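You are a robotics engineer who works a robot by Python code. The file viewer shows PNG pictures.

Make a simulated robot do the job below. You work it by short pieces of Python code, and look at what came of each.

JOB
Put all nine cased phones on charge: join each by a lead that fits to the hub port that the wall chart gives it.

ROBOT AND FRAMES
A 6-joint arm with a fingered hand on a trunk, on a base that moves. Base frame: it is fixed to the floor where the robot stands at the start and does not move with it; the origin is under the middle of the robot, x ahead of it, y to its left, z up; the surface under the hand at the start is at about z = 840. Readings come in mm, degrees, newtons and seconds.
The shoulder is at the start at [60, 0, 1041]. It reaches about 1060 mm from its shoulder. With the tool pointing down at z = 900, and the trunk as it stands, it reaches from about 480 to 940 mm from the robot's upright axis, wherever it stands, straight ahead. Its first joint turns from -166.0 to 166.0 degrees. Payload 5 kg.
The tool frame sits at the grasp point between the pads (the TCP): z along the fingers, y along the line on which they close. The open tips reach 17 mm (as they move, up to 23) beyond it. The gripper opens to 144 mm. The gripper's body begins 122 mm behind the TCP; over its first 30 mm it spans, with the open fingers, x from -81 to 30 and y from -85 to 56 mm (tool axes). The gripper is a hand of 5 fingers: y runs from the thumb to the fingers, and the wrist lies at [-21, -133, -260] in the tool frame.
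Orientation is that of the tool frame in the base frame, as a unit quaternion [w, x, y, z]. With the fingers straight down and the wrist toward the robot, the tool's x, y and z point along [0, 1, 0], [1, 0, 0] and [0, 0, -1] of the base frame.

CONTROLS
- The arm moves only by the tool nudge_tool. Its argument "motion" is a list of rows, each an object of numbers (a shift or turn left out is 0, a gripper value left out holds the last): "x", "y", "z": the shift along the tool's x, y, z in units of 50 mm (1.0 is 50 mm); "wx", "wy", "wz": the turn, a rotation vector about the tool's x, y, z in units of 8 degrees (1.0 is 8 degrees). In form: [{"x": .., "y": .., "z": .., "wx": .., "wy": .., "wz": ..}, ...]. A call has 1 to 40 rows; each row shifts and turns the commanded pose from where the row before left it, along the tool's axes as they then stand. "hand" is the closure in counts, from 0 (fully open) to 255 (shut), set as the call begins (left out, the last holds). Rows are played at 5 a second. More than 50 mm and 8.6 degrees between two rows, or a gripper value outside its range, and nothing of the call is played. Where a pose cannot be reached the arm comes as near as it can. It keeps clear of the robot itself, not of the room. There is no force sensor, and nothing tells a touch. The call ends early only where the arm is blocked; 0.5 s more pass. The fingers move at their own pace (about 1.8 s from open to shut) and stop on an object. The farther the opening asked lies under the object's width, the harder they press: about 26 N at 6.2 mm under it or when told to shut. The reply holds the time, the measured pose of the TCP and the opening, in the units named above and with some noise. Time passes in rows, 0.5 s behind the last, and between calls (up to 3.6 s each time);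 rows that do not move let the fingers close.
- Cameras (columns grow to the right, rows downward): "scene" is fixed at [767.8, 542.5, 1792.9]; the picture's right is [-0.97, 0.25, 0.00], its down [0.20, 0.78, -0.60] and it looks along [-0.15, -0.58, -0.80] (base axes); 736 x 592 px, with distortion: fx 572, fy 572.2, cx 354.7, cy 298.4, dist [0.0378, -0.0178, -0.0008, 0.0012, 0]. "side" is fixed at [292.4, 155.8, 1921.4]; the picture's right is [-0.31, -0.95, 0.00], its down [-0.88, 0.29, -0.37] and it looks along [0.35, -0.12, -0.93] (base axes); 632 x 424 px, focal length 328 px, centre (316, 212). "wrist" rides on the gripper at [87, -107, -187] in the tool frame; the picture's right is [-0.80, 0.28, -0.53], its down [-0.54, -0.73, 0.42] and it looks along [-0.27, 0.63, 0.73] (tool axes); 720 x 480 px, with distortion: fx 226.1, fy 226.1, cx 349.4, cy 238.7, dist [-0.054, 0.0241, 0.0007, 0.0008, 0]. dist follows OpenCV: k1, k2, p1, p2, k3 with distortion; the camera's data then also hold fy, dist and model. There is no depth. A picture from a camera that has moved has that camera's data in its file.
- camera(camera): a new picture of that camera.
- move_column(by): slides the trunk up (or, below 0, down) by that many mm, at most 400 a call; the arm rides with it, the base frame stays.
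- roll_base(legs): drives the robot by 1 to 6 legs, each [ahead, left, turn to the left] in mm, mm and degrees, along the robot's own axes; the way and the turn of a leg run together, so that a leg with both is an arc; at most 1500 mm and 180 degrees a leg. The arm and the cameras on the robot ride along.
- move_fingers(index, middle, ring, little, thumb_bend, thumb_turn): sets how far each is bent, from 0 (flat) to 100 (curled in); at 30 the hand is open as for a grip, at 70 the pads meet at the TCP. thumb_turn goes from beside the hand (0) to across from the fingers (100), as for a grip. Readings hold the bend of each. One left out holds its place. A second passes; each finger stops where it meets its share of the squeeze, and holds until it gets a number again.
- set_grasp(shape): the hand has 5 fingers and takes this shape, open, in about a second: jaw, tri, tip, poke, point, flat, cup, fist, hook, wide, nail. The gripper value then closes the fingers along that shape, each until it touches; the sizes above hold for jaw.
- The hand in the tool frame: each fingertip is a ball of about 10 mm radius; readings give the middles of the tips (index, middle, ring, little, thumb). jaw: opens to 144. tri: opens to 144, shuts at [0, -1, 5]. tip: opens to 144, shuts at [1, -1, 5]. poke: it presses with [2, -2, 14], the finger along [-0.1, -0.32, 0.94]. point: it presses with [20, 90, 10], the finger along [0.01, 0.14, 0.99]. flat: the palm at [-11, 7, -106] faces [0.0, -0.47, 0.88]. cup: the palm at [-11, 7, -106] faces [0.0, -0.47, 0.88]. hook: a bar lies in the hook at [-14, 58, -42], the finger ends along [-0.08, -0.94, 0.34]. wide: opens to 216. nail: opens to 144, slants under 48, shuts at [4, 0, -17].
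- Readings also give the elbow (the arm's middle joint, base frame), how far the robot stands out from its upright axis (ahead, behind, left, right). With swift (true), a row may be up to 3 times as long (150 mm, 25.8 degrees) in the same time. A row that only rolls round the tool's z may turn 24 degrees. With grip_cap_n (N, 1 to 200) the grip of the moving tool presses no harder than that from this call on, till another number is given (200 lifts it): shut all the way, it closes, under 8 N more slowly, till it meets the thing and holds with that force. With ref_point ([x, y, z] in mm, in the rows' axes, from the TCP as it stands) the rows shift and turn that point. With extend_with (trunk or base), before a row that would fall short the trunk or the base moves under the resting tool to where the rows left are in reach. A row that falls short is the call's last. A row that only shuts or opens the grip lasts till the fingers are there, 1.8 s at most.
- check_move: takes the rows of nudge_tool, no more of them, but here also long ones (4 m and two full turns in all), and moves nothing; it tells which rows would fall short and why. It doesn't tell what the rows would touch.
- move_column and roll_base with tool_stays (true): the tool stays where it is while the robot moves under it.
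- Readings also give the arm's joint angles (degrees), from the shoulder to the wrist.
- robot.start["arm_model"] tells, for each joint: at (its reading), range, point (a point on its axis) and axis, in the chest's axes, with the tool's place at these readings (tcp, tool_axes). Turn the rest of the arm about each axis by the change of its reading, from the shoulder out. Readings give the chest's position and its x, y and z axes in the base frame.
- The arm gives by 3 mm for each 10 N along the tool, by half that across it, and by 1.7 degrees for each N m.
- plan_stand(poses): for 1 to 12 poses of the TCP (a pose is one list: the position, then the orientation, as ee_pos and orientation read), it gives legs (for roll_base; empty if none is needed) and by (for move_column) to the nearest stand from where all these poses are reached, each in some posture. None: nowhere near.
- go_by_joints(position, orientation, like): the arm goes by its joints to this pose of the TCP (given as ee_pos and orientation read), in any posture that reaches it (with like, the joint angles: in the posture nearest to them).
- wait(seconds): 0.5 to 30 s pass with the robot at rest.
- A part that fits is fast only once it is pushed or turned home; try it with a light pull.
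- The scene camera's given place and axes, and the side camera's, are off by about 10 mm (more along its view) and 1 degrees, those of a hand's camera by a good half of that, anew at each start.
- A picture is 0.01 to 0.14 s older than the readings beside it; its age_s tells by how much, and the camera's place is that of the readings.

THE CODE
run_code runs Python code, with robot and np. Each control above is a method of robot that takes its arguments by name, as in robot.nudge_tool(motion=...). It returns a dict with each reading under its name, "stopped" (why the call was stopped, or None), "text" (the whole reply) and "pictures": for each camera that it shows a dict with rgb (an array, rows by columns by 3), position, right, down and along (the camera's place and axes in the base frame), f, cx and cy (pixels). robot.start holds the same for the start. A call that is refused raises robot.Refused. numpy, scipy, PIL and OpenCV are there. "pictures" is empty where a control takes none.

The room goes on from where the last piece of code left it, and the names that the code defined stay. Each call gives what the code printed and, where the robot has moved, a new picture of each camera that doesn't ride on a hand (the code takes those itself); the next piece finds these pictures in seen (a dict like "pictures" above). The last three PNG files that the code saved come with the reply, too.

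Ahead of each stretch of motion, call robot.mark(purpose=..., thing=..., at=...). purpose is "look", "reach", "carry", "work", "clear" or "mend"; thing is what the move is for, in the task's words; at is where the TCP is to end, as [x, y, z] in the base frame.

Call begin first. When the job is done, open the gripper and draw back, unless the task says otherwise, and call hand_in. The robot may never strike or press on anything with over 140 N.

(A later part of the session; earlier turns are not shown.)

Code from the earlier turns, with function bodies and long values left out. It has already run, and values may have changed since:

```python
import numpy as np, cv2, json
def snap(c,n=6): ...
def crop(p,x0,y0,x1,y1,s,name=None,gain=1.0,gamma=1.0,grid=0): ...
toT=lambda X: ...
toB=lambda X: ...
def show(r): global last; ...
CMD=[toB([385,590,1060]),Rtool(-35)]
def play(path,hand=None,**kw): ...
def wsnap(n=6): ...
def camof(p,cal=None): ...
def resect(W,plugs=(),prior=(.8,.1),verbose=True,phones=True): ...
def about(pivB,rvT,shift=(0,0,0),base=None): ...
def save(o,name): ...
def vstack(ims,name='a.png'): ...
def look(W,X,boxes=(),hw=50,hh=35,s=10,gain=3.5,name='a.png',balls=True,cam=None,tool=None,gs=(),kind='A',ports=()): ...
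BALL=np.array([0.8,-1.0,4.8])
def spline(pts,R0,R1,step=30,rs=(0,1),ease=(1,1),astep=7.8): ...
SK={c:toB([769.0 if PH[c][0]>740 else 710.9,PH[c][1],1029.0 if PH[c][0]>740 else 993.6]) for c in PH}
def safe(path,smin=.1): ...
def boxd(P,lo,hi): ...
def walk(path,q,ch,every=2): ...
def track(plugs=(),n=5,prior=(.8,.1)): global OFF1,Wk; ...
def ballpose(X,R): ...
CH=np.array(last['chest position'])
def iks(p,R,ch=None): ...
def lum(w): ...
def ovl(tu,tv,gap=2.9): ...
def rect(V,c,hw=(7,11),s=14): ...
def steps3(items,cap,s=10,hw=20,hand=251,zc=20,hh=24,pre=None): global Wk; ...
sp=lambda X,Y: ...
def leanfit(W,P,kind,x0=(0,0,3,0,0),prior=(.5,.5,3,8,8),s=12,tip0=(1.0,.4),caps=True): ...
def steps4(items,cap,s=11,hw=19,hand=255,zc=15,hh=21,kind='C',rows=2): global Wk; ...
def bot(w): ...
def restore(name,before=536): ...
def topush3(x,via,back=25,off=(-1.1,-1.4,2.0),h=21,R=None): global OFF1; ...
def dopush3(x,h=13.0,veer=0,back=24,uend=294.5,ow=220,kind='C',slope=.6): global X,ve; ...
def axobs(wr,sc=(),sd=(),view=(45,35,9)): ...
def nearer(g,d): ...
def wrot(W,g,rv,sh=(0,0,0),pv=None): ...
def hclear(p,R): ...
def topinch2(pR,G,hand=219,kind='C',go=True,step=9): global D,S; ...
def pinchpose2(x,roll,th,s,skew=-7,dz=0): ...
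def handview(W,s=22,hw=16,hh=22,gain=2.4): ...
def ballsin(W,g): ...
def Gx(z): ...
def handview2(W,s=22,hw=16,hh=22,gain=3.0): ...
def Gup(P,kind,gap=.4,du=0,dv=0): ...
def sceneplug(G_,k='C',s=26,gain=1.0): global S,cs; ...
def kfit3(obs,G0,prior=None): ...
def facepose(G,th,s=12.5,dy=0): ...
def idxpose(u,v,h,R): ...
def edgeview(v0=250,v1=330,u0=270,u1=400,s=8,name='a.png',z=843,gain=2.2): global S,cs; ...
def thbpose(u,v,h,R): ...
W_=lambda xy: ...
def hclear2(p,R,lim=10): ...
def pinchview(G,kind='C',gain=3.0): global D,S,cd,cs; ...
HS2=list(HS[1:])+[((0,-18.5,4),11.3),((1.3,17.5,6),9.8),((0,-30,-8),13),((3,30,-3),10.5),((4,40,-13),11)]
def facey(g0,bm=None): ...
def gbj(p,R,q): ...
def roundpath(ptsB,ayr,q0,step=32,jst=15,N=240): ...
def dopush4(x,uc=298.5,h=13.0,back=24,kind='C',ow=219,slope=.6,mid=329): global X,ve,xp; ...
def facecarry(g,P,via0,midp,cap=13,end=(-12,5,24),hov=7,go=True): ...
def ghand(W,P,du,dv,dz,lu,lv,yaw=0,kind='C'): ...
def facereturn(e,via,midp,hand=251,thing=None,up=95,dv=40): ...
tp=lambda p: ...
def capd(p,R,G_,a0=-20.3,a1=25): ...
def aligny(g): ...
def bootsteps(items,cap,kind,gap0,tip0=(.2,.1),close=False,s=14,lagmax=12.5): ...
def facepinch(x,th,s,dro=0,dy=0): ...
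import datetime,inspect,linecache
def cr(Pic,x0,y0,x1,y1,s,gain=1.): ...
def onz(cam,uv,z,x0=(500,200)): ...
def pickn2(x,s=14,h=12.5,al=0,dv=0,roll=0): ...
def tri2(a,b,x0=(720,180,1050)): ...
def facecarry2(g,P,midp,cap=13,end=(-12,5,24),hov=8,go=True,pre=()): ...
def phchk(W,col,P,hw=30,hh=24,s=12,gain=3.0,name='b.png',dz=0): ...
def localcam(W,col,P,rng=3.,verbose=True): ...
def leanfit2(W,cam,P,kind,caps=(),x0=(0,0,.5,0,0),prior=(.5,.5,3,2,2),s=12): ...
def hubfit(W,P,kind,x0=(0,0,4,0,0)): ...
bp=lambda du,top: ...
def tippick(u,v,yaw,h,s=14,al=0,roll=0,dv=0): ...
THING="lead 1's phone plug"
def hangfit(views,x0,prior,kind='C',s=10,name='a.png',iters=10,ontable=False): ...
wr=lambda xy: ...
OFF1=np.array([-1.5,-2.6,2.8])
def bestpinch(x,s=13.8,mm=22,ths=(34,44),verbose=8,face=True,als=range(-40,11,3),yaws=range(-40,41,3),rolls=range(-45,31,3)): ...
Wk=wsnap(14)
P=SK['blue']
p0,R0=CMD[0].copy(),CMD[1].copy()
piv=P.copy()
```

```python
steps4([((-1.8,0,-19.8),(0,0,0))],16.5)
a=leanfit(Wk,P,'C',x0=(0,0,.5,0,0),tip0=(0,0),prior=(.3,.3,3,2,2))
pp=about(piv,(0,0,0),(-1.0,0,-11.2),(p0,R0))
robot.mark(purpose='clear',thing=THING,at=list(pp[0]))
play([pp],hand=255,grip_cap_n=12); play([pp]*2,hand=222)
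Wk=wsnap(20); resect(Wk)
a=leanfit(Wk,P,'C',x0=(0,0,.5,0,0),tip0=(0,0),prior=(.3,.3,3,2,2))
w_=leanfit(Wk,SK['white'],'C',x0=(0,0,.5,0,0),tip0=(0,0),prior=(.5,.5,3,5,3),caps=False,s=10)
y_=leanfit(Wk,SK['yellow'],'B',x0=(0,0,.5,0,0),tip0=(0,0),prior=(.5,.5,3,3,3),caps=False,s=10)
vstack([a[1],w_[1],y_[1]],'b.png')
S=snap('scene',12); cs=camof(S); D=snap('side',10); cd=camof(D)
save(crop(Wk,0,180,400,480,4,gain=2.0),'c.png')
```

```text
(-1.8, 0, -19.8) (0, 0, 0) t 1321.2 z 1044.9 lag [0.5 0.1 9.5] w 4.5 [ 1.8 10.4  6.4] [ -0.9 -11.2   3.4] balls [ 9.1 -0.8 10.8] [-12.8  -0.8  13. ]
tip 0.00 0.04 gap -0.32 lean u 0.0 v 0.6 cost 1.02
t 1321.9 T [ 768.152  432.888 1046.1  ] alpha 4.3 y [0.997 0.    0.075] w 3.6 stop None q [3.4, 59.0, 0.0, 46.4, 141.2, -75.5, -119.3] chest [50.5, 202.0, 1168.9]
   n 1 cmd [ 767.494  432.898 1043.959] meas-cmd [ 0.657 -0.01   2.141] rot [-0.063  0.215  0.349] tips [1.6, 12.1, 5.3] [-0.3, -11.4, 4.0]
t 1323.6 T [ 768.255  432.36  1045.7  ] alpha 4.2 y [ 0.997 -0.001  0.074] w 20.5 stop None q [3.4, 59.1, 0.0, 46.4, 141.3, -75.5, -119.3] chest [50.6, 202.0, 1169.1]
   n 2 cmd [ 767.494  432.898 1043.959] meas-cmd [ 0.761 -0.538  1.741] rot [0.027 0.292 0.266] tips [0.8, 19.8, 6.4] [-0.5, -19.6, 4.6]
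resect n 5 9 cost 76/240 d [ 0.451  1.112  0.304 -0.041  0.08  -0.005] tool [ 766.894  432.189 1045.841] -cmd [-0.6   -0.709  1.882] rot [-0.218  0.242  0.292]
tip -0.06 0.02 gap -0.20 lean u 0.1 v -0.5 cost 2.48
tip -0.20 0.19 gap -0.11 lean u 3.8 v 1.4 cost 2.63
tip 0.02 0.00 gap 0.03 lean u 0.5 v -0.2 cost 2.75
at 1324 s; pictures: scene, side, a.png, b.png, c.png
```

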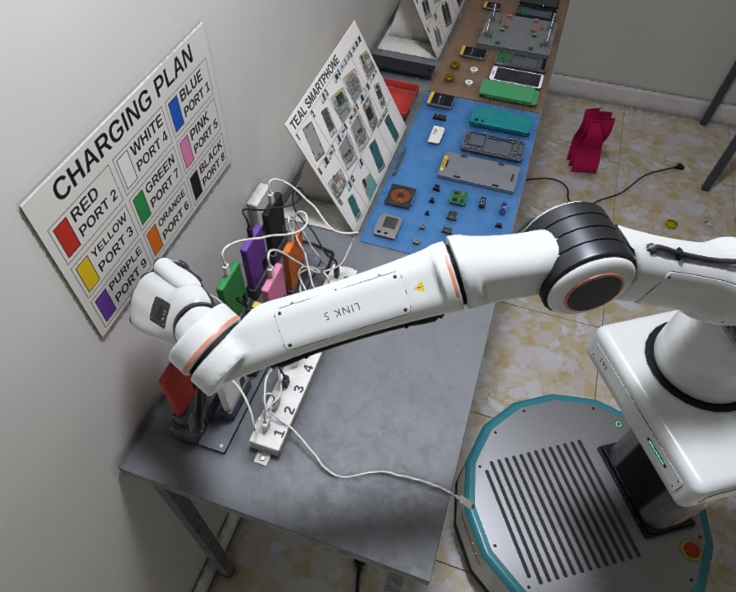

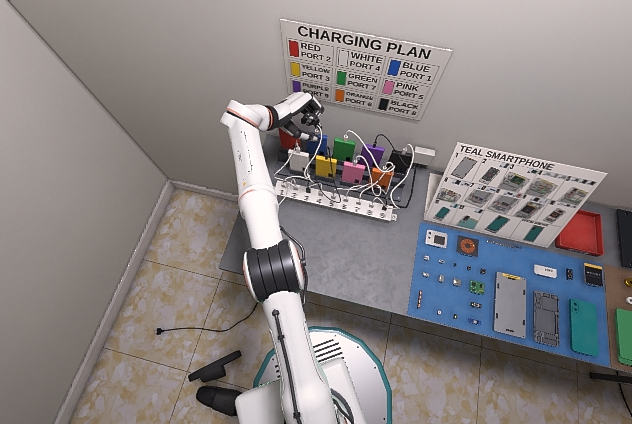

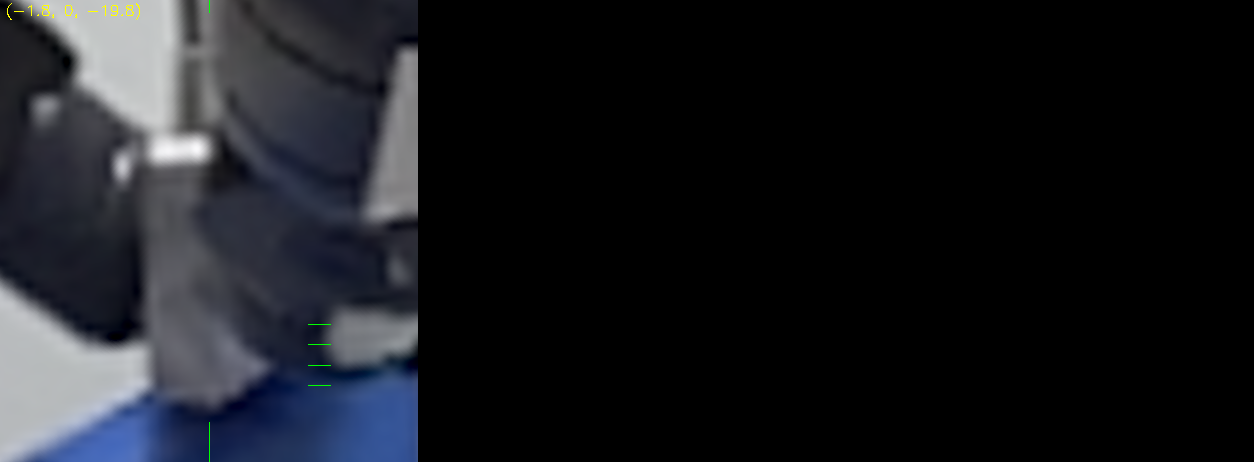

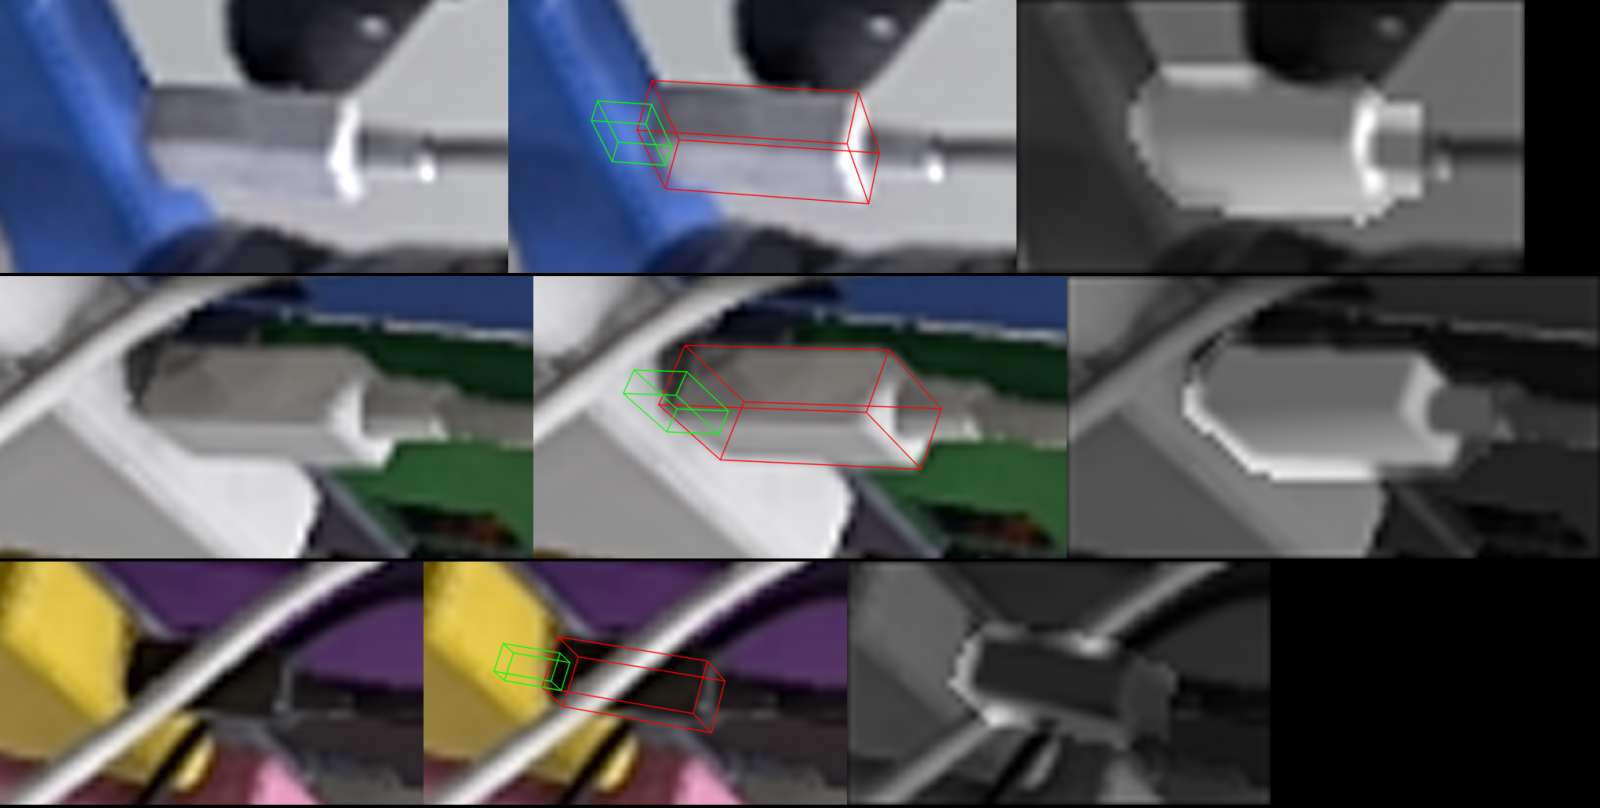

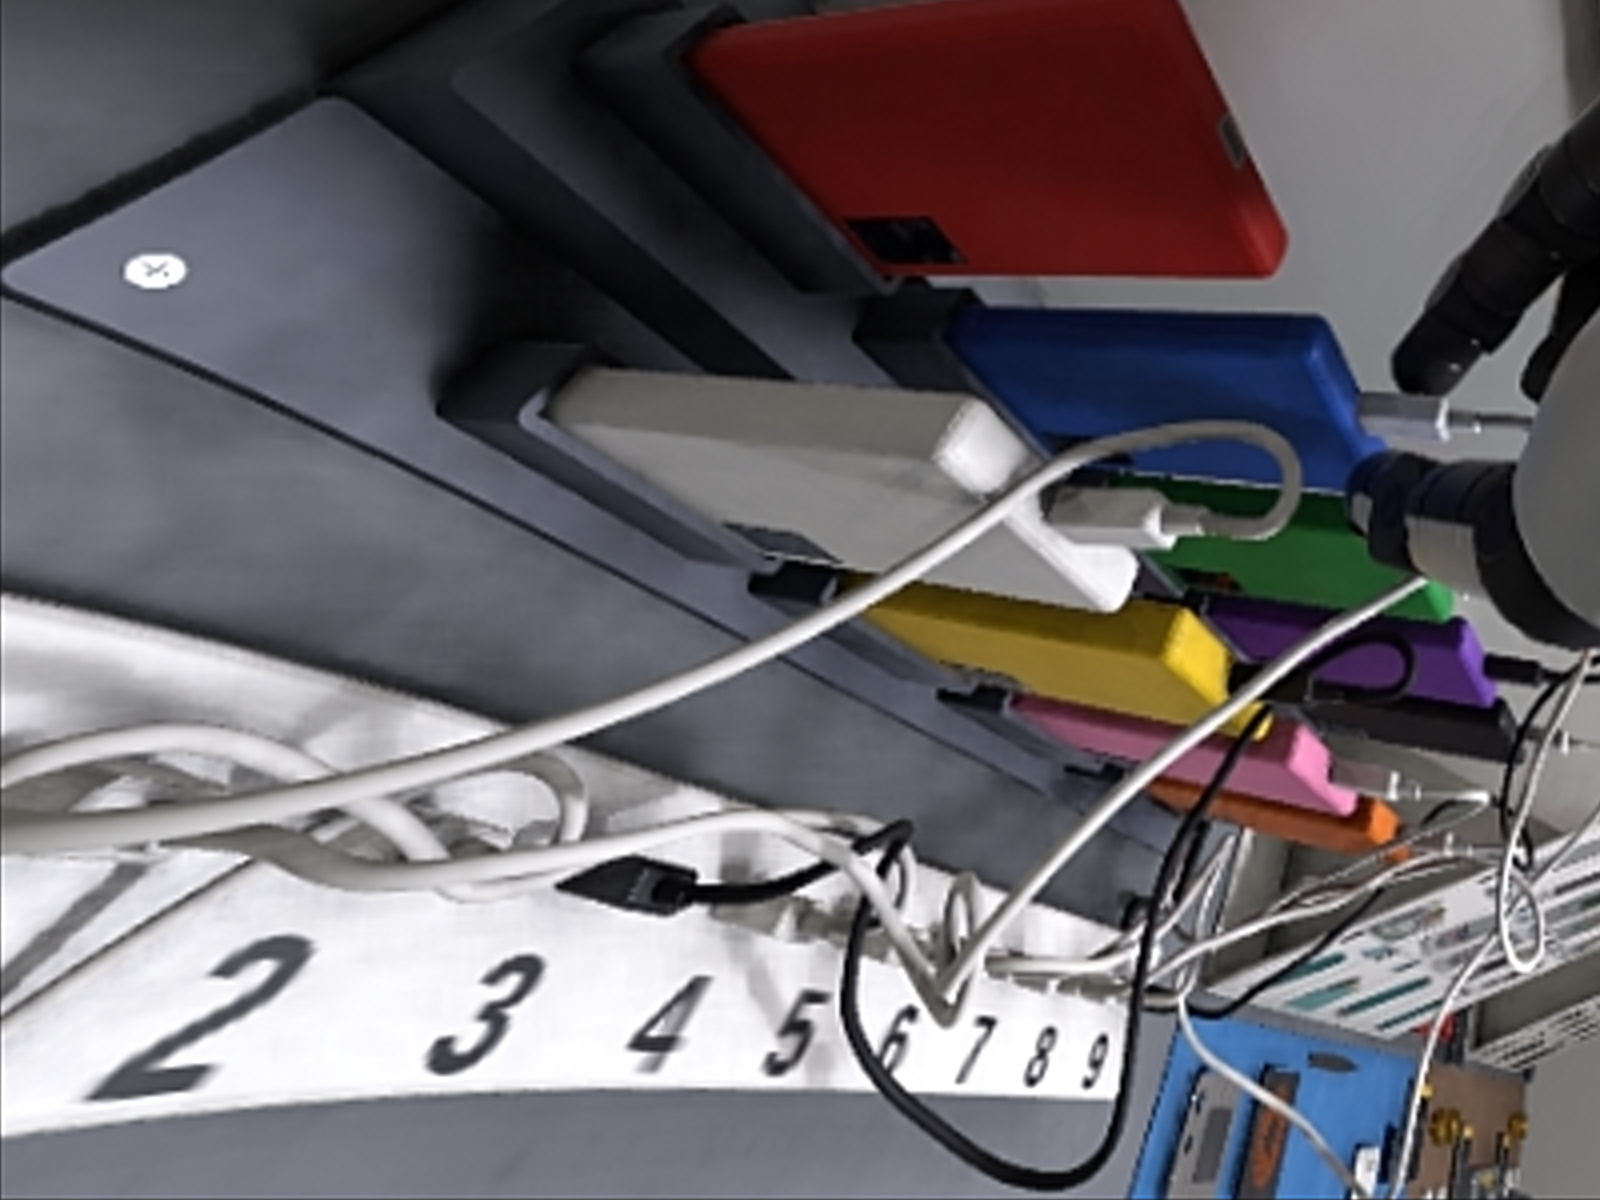

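```python
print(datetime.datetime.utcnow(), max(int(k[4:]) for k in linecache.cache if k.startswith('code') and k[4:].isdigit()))
def hclear3(p,R,boxes,lim=12):
    Pp=toT(np.array([p+toB(OFF1)+R@np.array(h,float) for h,_ in HS2])); rr=np.array([r_ for _,r_ in HS2]); o={}
    for nm,(lo,hi) in boxes.items():
        dd=boxd(Pp,lo,hi)-rr; i=int(dd.argmin())
        if dd[i]<lim: o[nm]=(i+1,round(float(dd[i]),1))
    return o
PHB={c:(toT(SK[c])-[7.6,35,150],toT(SK[c])+[7.6,35,0]) for c in SK}
PHB['blueplug']=(toT(SK['blue'])-[3.5,6,0],toT(SK['blue'])+[3.5,6,45])
print([(i+1,np.round(h).tolist(),r_) for i,(h,r_) in enumerate(HS2)])
OFF1=np.array([-.5,-.7,1.9]); Pw=SK['white']; Rh=CMD[1].copy()
eW=ballpose(Pw+toB([1.2,.6,17.5]),Rh); c0=CMD[0].copy()
path=spline([c0,c0+toB([0,14,12]),c0+toB([-6,40,42]),eW[0]+toB([14,16,72]),eW[0]+toB([1,12,36]),eW[0]],Rh,Rh,step=13,ease=(1,1))
for p,R in path: print(toT(p).round(),hclear3(p,R,PHB))
walk(path,last['joint angles'],CH,0); safe(path)
for dz in (-4,-8): print(dz,hclear3(eW[0]+[0,0,dz],Rh,PHB))
print('arch',tri2((211,347),(296,141),(715,490,1060)))
save(np.hstack([crop(S,180,310,300,450,6),crop(D,270,120,340,200,10.5)]),'a.png')
```

```text
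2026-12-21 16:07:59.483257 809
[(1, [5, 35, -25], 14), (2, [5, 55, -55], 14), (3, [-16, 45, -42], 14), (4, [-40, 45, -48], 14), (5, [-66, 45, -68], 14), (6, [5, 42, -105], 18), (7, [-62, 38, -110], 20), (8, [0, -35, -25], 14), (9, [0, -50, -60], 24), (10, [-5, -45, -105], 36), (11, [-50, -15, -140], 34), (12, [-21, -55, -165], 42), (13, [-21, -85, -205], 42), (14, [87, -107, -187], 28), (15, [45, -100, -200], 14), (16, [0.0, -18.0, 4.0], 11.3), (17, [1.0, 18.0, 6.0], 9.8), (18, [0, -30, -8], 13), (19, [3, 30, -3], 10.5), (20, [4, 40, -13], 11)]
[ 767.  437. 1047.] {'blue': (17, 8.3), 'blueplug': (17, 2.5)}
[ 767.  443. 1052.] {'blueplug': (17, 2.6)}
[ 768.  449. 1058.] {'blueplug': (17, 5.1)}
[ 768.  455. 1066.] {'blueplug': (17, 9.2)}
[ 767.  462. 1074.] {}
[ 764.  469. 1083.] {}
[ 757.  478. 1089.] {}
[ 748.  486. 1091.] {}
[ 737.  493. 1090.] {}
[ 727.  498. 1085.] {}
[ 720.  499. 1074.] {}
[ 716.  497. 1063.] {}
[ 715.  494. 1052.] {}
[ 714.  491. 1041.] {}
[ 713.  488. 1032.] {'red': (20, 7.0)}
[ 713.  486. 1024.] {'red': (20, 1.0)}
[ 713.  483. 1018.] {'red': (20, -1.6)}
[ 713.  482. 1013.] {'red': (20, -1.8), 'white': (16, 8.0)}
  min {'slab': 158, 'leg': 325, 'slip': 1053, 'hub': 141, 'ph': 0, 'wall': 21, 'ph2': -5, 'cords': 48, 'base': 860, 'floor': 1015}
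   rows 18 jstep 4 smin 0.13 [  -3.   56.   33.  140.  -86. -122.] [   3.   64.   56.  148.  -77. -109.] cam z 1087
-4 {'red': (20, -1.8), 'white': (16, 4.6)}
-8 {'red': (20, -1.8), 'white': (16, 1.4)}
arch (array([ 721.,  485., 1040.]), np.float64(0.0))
at 1324 s; pictures: a.png
```

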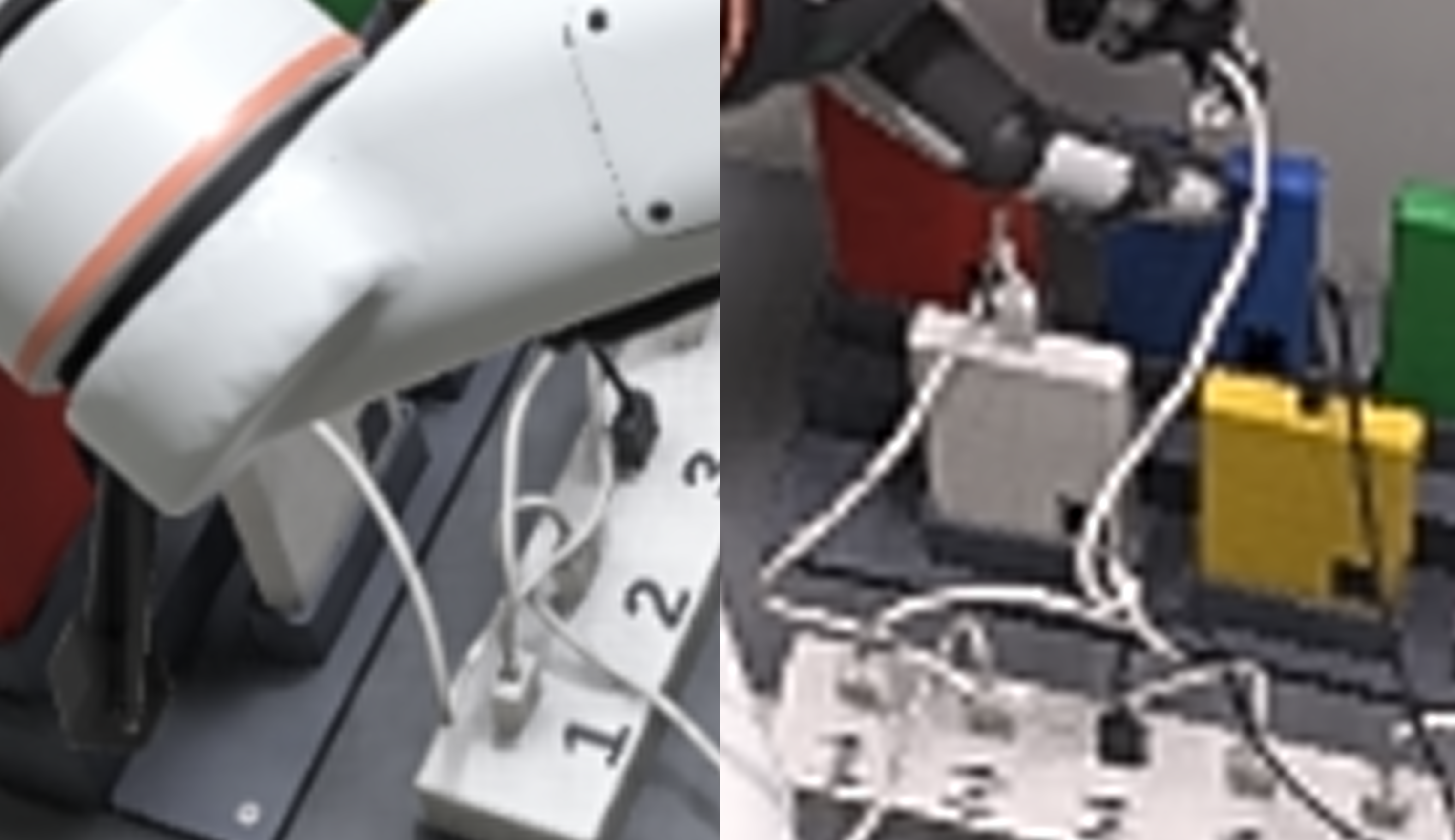

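```python
eW=ballpose(Pw+toB([.4,.6,18]),Rh)
pa=spline([c0,c0+toB([0,14,12]),c0+toB([-6,40,42]),eW[0]+toB([16,15,74]),eW[0]+toB([2,9,52])],Rh,Rh,step=13,ease=(1,0))
pb=spline([pa[-1][0],eW[0]+toB([-.5,4,24]),eW[0]],Rh,Rh,step=9,ease=(0,1))
safe(pa+pb)
robot.mark(purpose='clear',thing=THING,at=list(pa[6][0])); play(pa[:7],hand=222)
THING="lead 3's phone plug"; P=Pw
robot.mark(purpose='reach',thing=THING,at=list(eW[0])); play(pa[7:]+pb+[pb[-1]],hand=230)
track(n=14)
w_=leanfit(Wk,P,'C',x0=(0,0,0,3,1),tip0=(0,0),prior=(.5,.5,3,5,3),s=12); vstack([w_[1]],'a.png')
look(Wk,P+[0,0,20],hw=28,hh=32,s=13,gain=2.4,tool=Wk['tool'],cam=Wk['camr'],ports=[P],name='b.png',kind='C')
ft=np.array(Wk['read']['fingertips']); print('balls',toT(Wk['tool'][0]+Wk['tool'][1]@ft[0]-P),toT(Wk['tool'][0]+Wk['tool'][1]@ft[4]-P),'mid',toT(Wk['tool'][0]+Wk['tool'][1]@BALL-P))
save(crop(Wk,230,150,480,400,4,gain=2.0),'c.png')
```

```text
rows 20 jstep 4 smin 0.13 [  -3.   55.   33.  140.  -86. -122.] [   3.   64.   56.  148.  -77. -109.] cam z 1088
t 1325.6 T [ 756.16   479.794 1091.7  ] alpha 4.3 y [0.997 0.    0.075] w 20.5 stop None q [-0.2, 62.5, 0.0, 33.9, 147.9, -85.2, -122.1] chest [50.7, 202.1, 1169.1]
   n 7 cmd [ 755.907  479.197 1089.711] meas-cmd [0.252 0.597 1.989] rot [-0.063  0.215  0.349] tips [0.8, 19.8, 6.4] [-0.5, -19.6, 4.6]
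t 1328.6 T [ 711.095  480.424 1015.1  ] alpha 4.2 y [ 0.997 -0.     0.074] w 14.6 stop None q [-2.2, 55.6, 0.0, 56.8, 139.5, -77.1, -109.1] chest [50.5, 202.2, 1169.1]
   n 14 cmd [ 712.487  481.688 1013.895] meas-cmd [-1.393 -1.264  1.205] rot [-0.156  0.267  0.326] tips [1.2, 17.1, 6.2] [0.9, -17.7, 4.3]
resect n 6 7 cost 38/159 d [-0.734  0.056 -0.638  0.013  0.092 -0.012] tool [ 711.103  480.536 1015.914] -cmd [-1.384 -1.152  2.02 ] rot [-0.2    0.271  0.269]
tip -0.20 -0.16 gap -0.04 lean u -2.7 v 0.1 cost 3.17
balls [17.655 -0.521 18.164] [-17.168   0.555  17.201] mid [-0.492  0.13  18.132]
at 1329 s; pictures: scene, side, a.png, b.png, c.png
```

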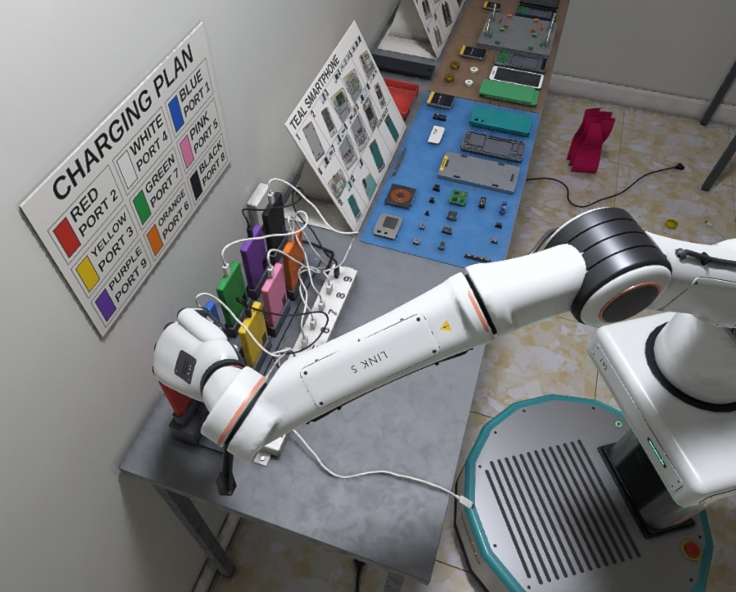

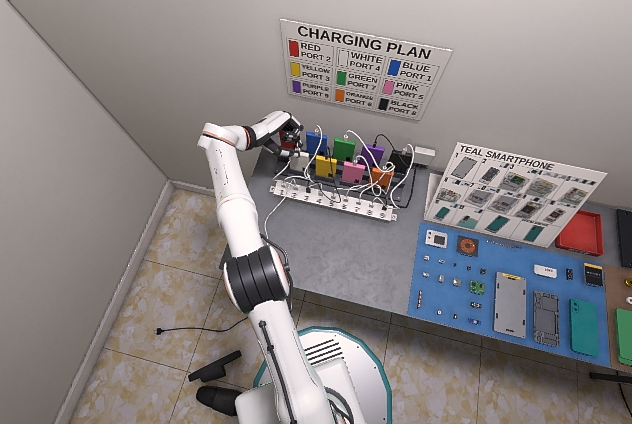

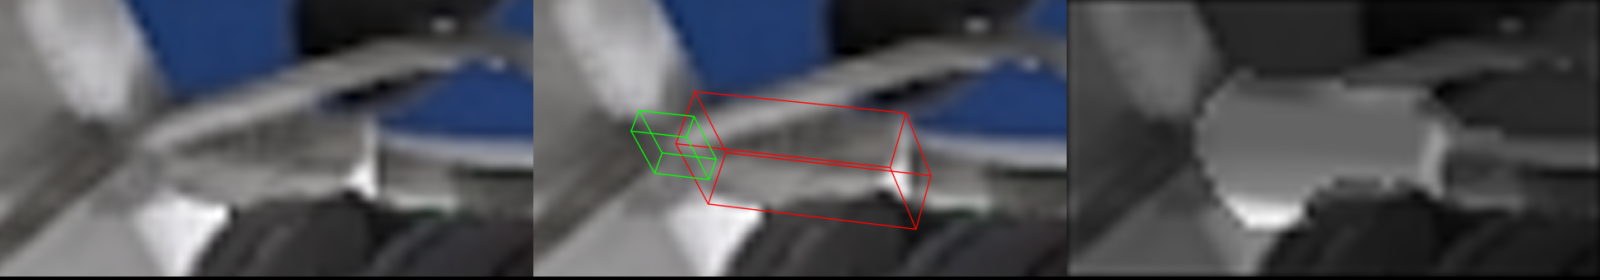

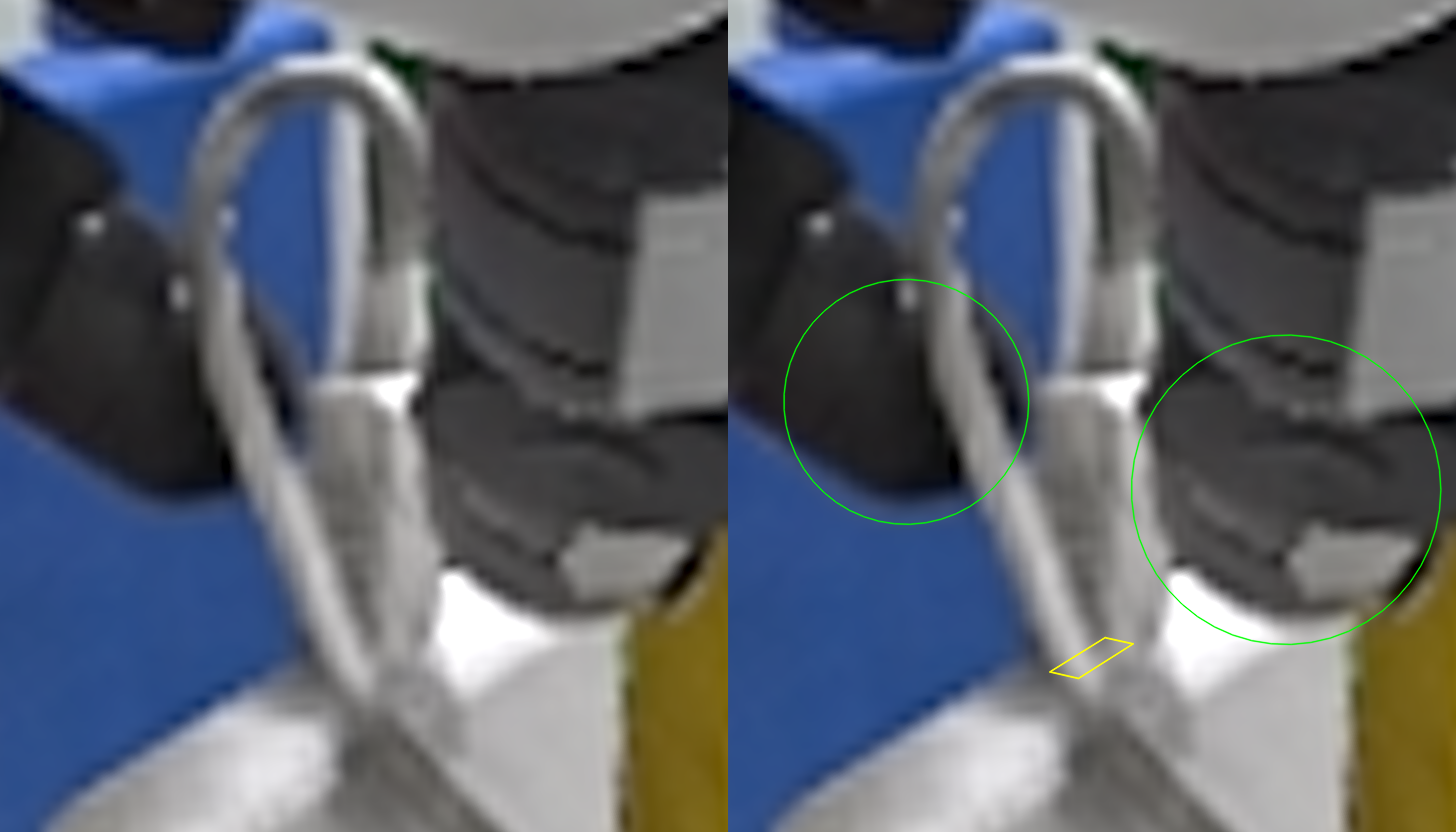

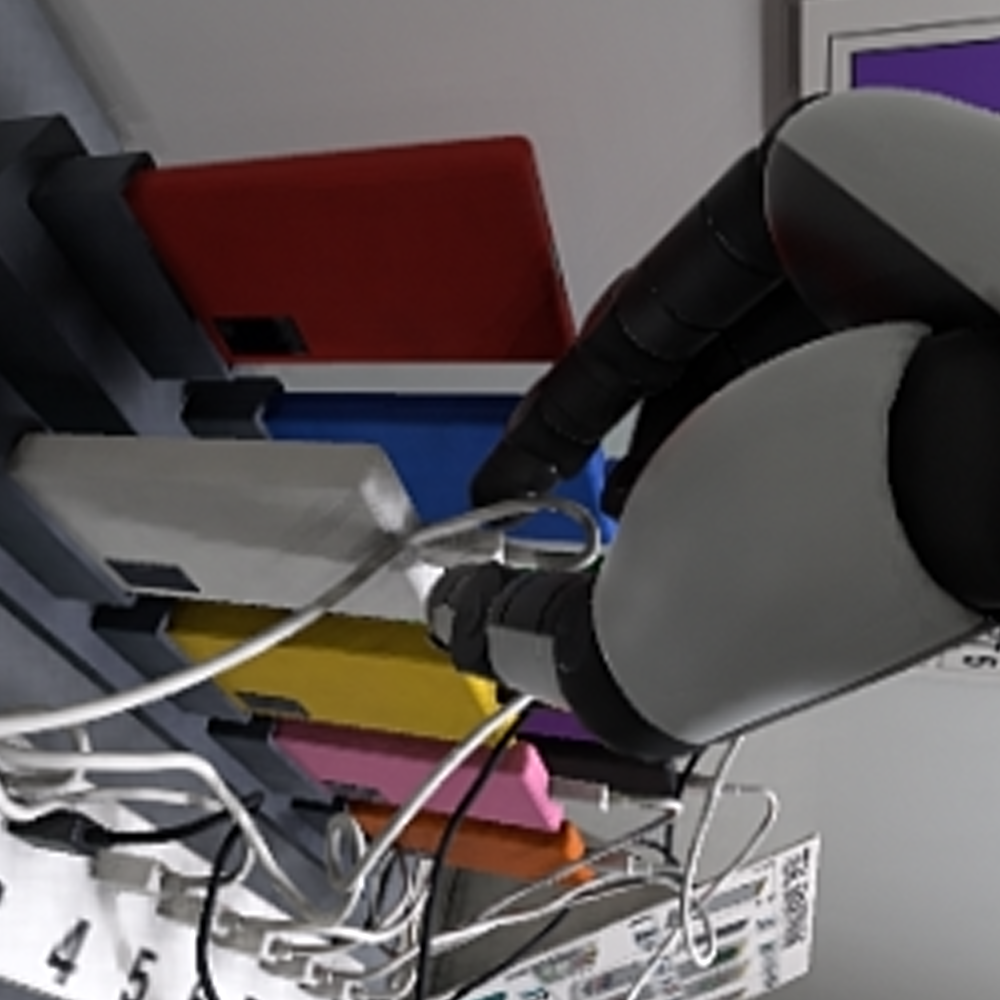

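```python
p0,R0=CMD[0].copy(),CMD[1].copy(); piv=P.copy()
robot.mark(purpose='work',thing=THING,at=list(p0+[0,0,-8]))
play([(p0+toB([.3,0,0]),R0)]*3,hand=255,grip_cap_n=13)
steps4([((.3,0,0),(0,0,0)),((.1,0,-3),(0,0,0)),((-.4,-.3,-5.5),(0,0,0)),((-.9,-.6,-7.5),(0,0,0))],15,rows=1)
```

```text
t 1330.1 T [ 711.095  480.424 1015.1  ] alpha 4.2 y [ 0.997 -0.     0.074] w 3.5 stop None q [-2.3, 55.6, 0.0, 56.8, 139.5, -77.1, -109.0] chest [50.5, 202.2, 1169.1]
   n 3 cmd [ 712.787  481.688 1013.895] meas-cmd [-1.693 -1.264  1.205] rot [-0.156  0.267  0.326] tips [2.1, 10.1, 6.1] [0.1, -13.2, 3.4]
(0.3, 0, 0) (0, 0, 0) t 1330.8 z 1016.1 lag [-1.7 -1.   2.2] w 2.4 [ 2.1 10.1  6.1] [  0.1 -13.2   3.4] balls [10.7  0.3 17.3] [-12.8   0.7  18.9]
(0.1, 0, -3) (0, 0, 0) t 1331.4 z 1015.2 lag [-0.6 -1.   4.4] w 2.4 [ 2.1 10.1  6.1] [ -1.3 -13.2   4. ] balls [11.6  0.4 16.5] [-11.9  -0.7  18.5]
(-0.4, -0.3, -5.5) (0, 0, 0) t 1331.7 z 1014.8 lag [-0.3 -0.6  6.4] w 2.4 [ 2.1 10.1  6.1] [ -1.3 -13.2   4. ] balls [11.4  0.5 16.1] [-12.1  -0.7  18.1]
(-0.9, -0.6, -7.5) (0, 0, 0) t 1332.2 z 1014.5 lag [ 0.3 -0.3  8.1] w 2.4 [ 2.1 10.1  6.1] [ -2.3 -12.2   3.9] balls [11.5  0.5 15.7] [-11.1  -1.3  18.5]
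at 1332 s; pictures: scene, side, a.png
```

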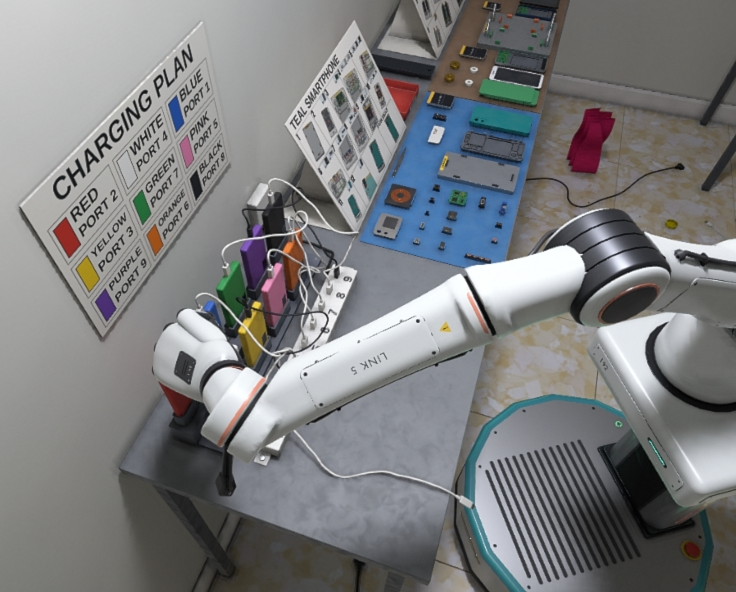

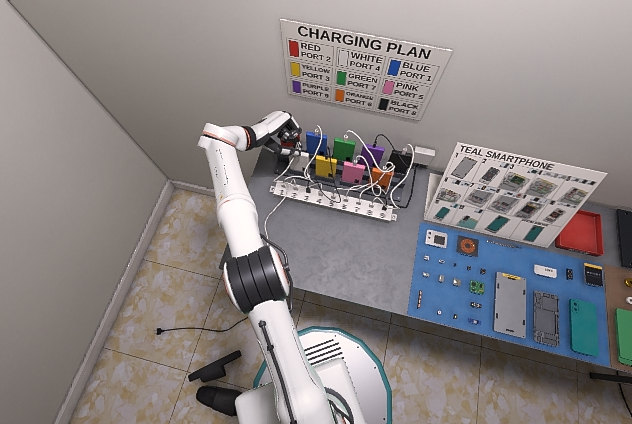

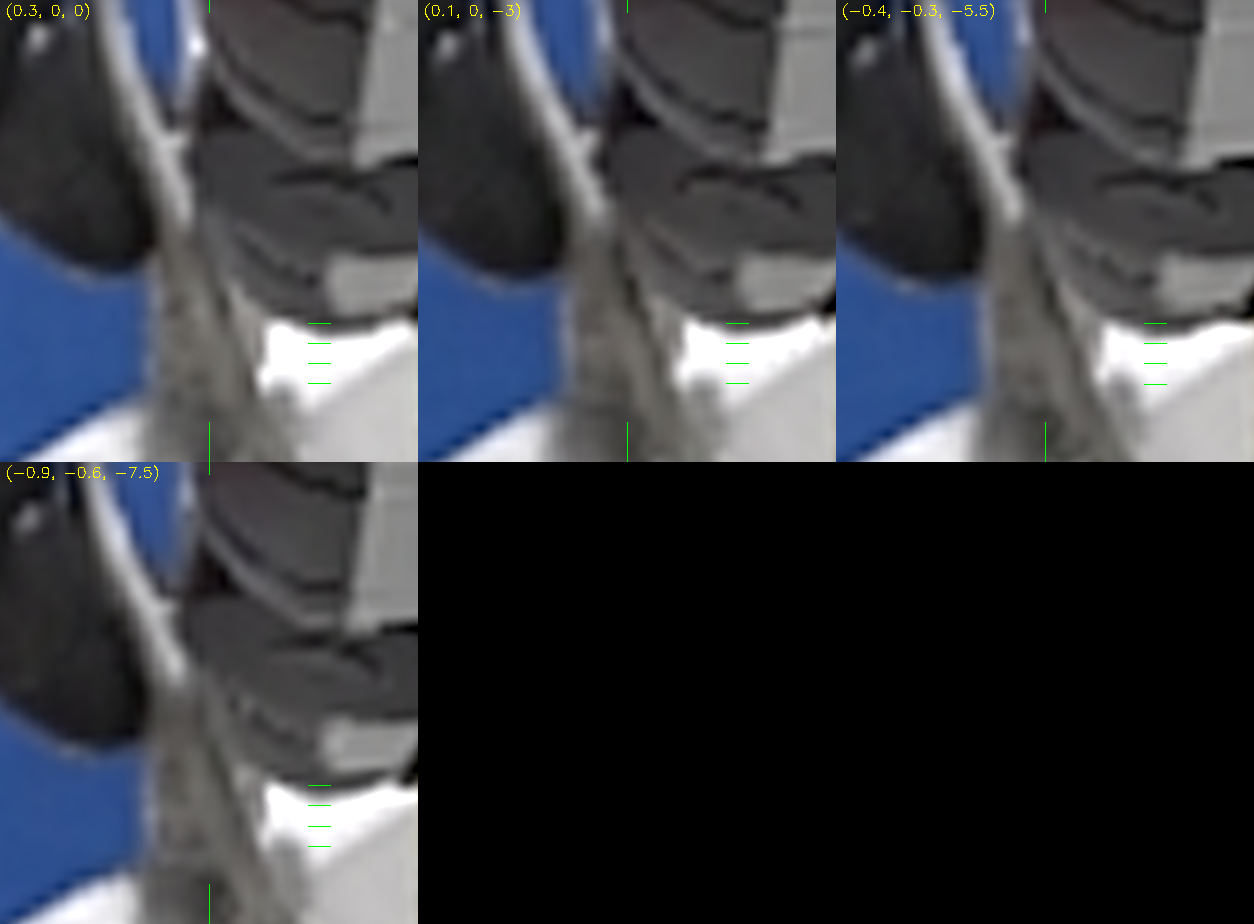

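```python
steps4([((-1.2,-.8,-10),(0,0,0)),((-.6,-.3,-4),(0,0,0)),((.3,0,0),(0,0,0)),((.5,0,1.5),(0,0,0)),((.6,0,3),(0,0,0))],16,rows=1,zc=20,hh=24)
```

```text
(-1.2, -0.8, -10) (0, 0, 0) t 1332.7 z 1012.5 lag [-0.1  1.   8.6] w 2.3 [ 1.6 11.6  5.2] [ -3.2 -10.7   3.4] balls [12.3  1.8 14.9] [-10.3  -0.6  17.6]
(-0.6, -0.3, -4) (0, 0, 0) t 1333.2 z 1013.4 lag [-0.7  0.5  3.5] w 2.3 [ 1.6 11.6  5.2] [ -2.3 -12.3   4.3] balls [12.2  1.8 15.7] [-11.9  -0.5  17.1]
(0.3, 0, 0) (0, 0, 0) t 1333.6 z 1014.1 lag [-1.5 -0.2  0.2] w 2.3 [ 1.6 11.6  5.2] [ -2.3 -12.3   4.3] balls [12.3  1.4 16.4] [-11.8  -0.9  17.9]
(0.5, 0, 1.5) (0, 0, 0) t 1334.0 z 1014.7 lag [-1.9 -0.7 -0.7] w 2.3 [ 1.6 11.6  5.2] [ -0.8 -11.4   3.2] balls [12.2  0.9 17. ] [-11.    0.5  18.4]
(0.6, 0, 3) (0, 0, 0) t 1334.6 z 1016.2 lag [-1.2 -1.6 -0.7] w 2.3 [ 1.6 11.6  5.2] [ -0.8 -11.4   3.2] balls [13.   0.  18.6] [-10.2  -0.4  19.9]
at 1335 s; pictures: scene, side, a.png
```

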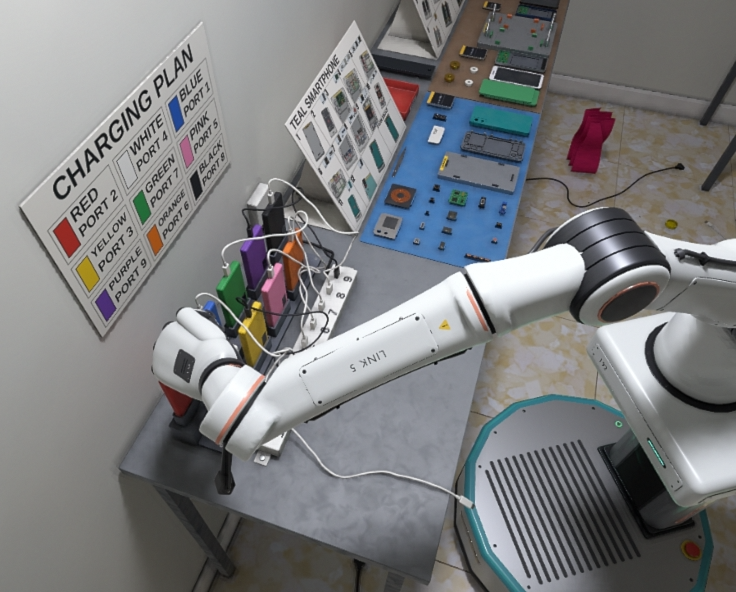

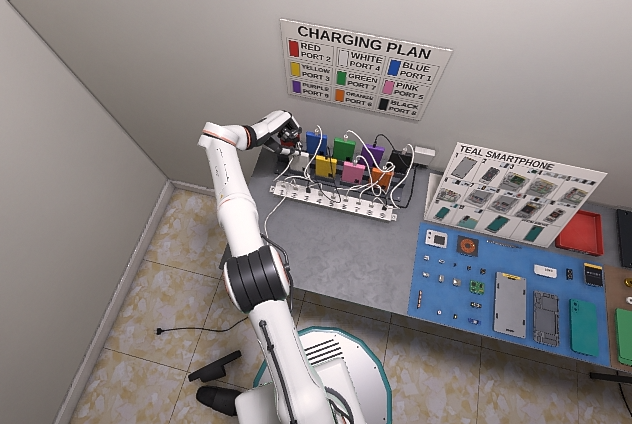

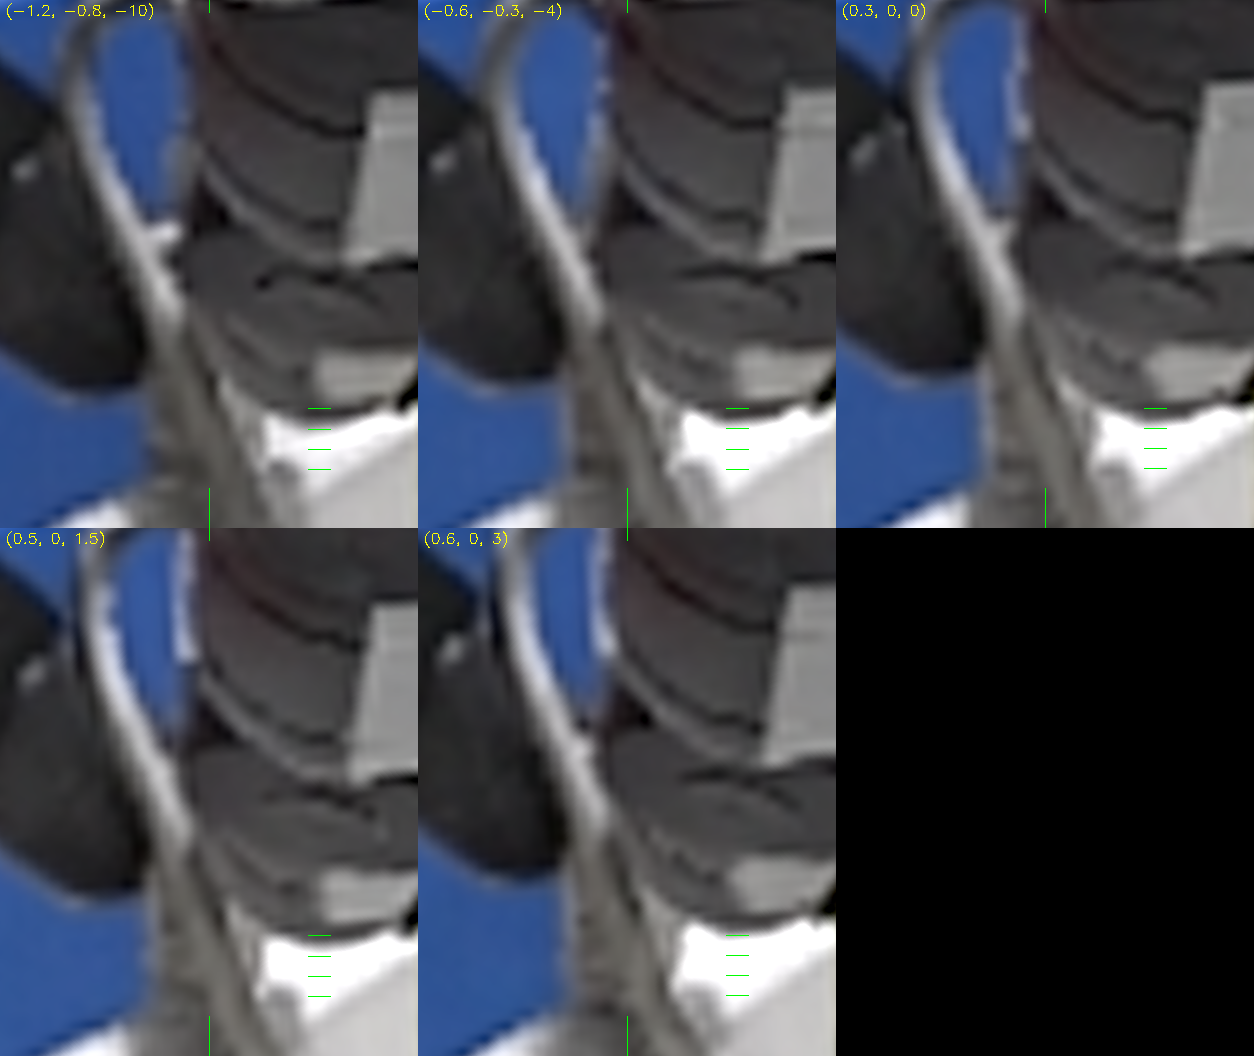

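```python
steps4([((.2,0,.5),(0,0,0)),((-.3,0,-2),(0,0,0)),((-.9,-.4,-5),(0,0,0)),((-1.4,-.8,-8),(0,0,0)),((-1.8,-1,-10.5),(0,0,0))],16,rows=1,zc=20,hh=24)
```

```text
(0.2, 0, 0.5) (0, 0, 0) t 1334.9 z 1016.2 lag [-0.8 -1.4  1.8] w 2.3 [ 1.6 11.6  5.2] [ -0.8 -11.4   3.2] balls [12.9  0.2 18.5] [-10.2  -0.3  19.8]
(-0.3, 0, -2) (0, 0, 0) t 1335.6 z 1015.4 lag [-0.7 -1.   3.5] w 2.3 [ 1.6 11.6  5.2] [ -0.8 -12.2   4.3] balls [12.5  0.6 17.8] [-11.4  -0.6  18.1]
(-0.9, -0.4, -5) (0, 0, 0) t 1336.0 z 1014.8 lag [-0.2 -0.6  6. ] w 2.3 [ 1.6 11.6  5.2] [ -0.8 -12.2   4.3] balls [12.4  0.6 17.3] [-11.5  -0.6  17.5]
(-1.4, -0.8, -8) (0, 0, 0) t 1336.5 z 1013.8 lag [ 0.5 -0.   7.9] w 2.2 [ 1.6 11.6  5.2] [ -0.8 -12.2   4.3] balls [12.6  0.7 16.3] [-11.3  -0.4  16.5]
(-1.8, -1, -10.5) (0, 0, 0) t 1337.1 z 1013.1 lag [0.9 0.6 9.7] w 2.2 [ 1.6 11.6  5.2] [ -2.8 -12.    4.2] balls [12.7  1.2 15.6] [-11.2  -1.4  17.2]
at 1337 s; pictures: scene, side, a.png
```

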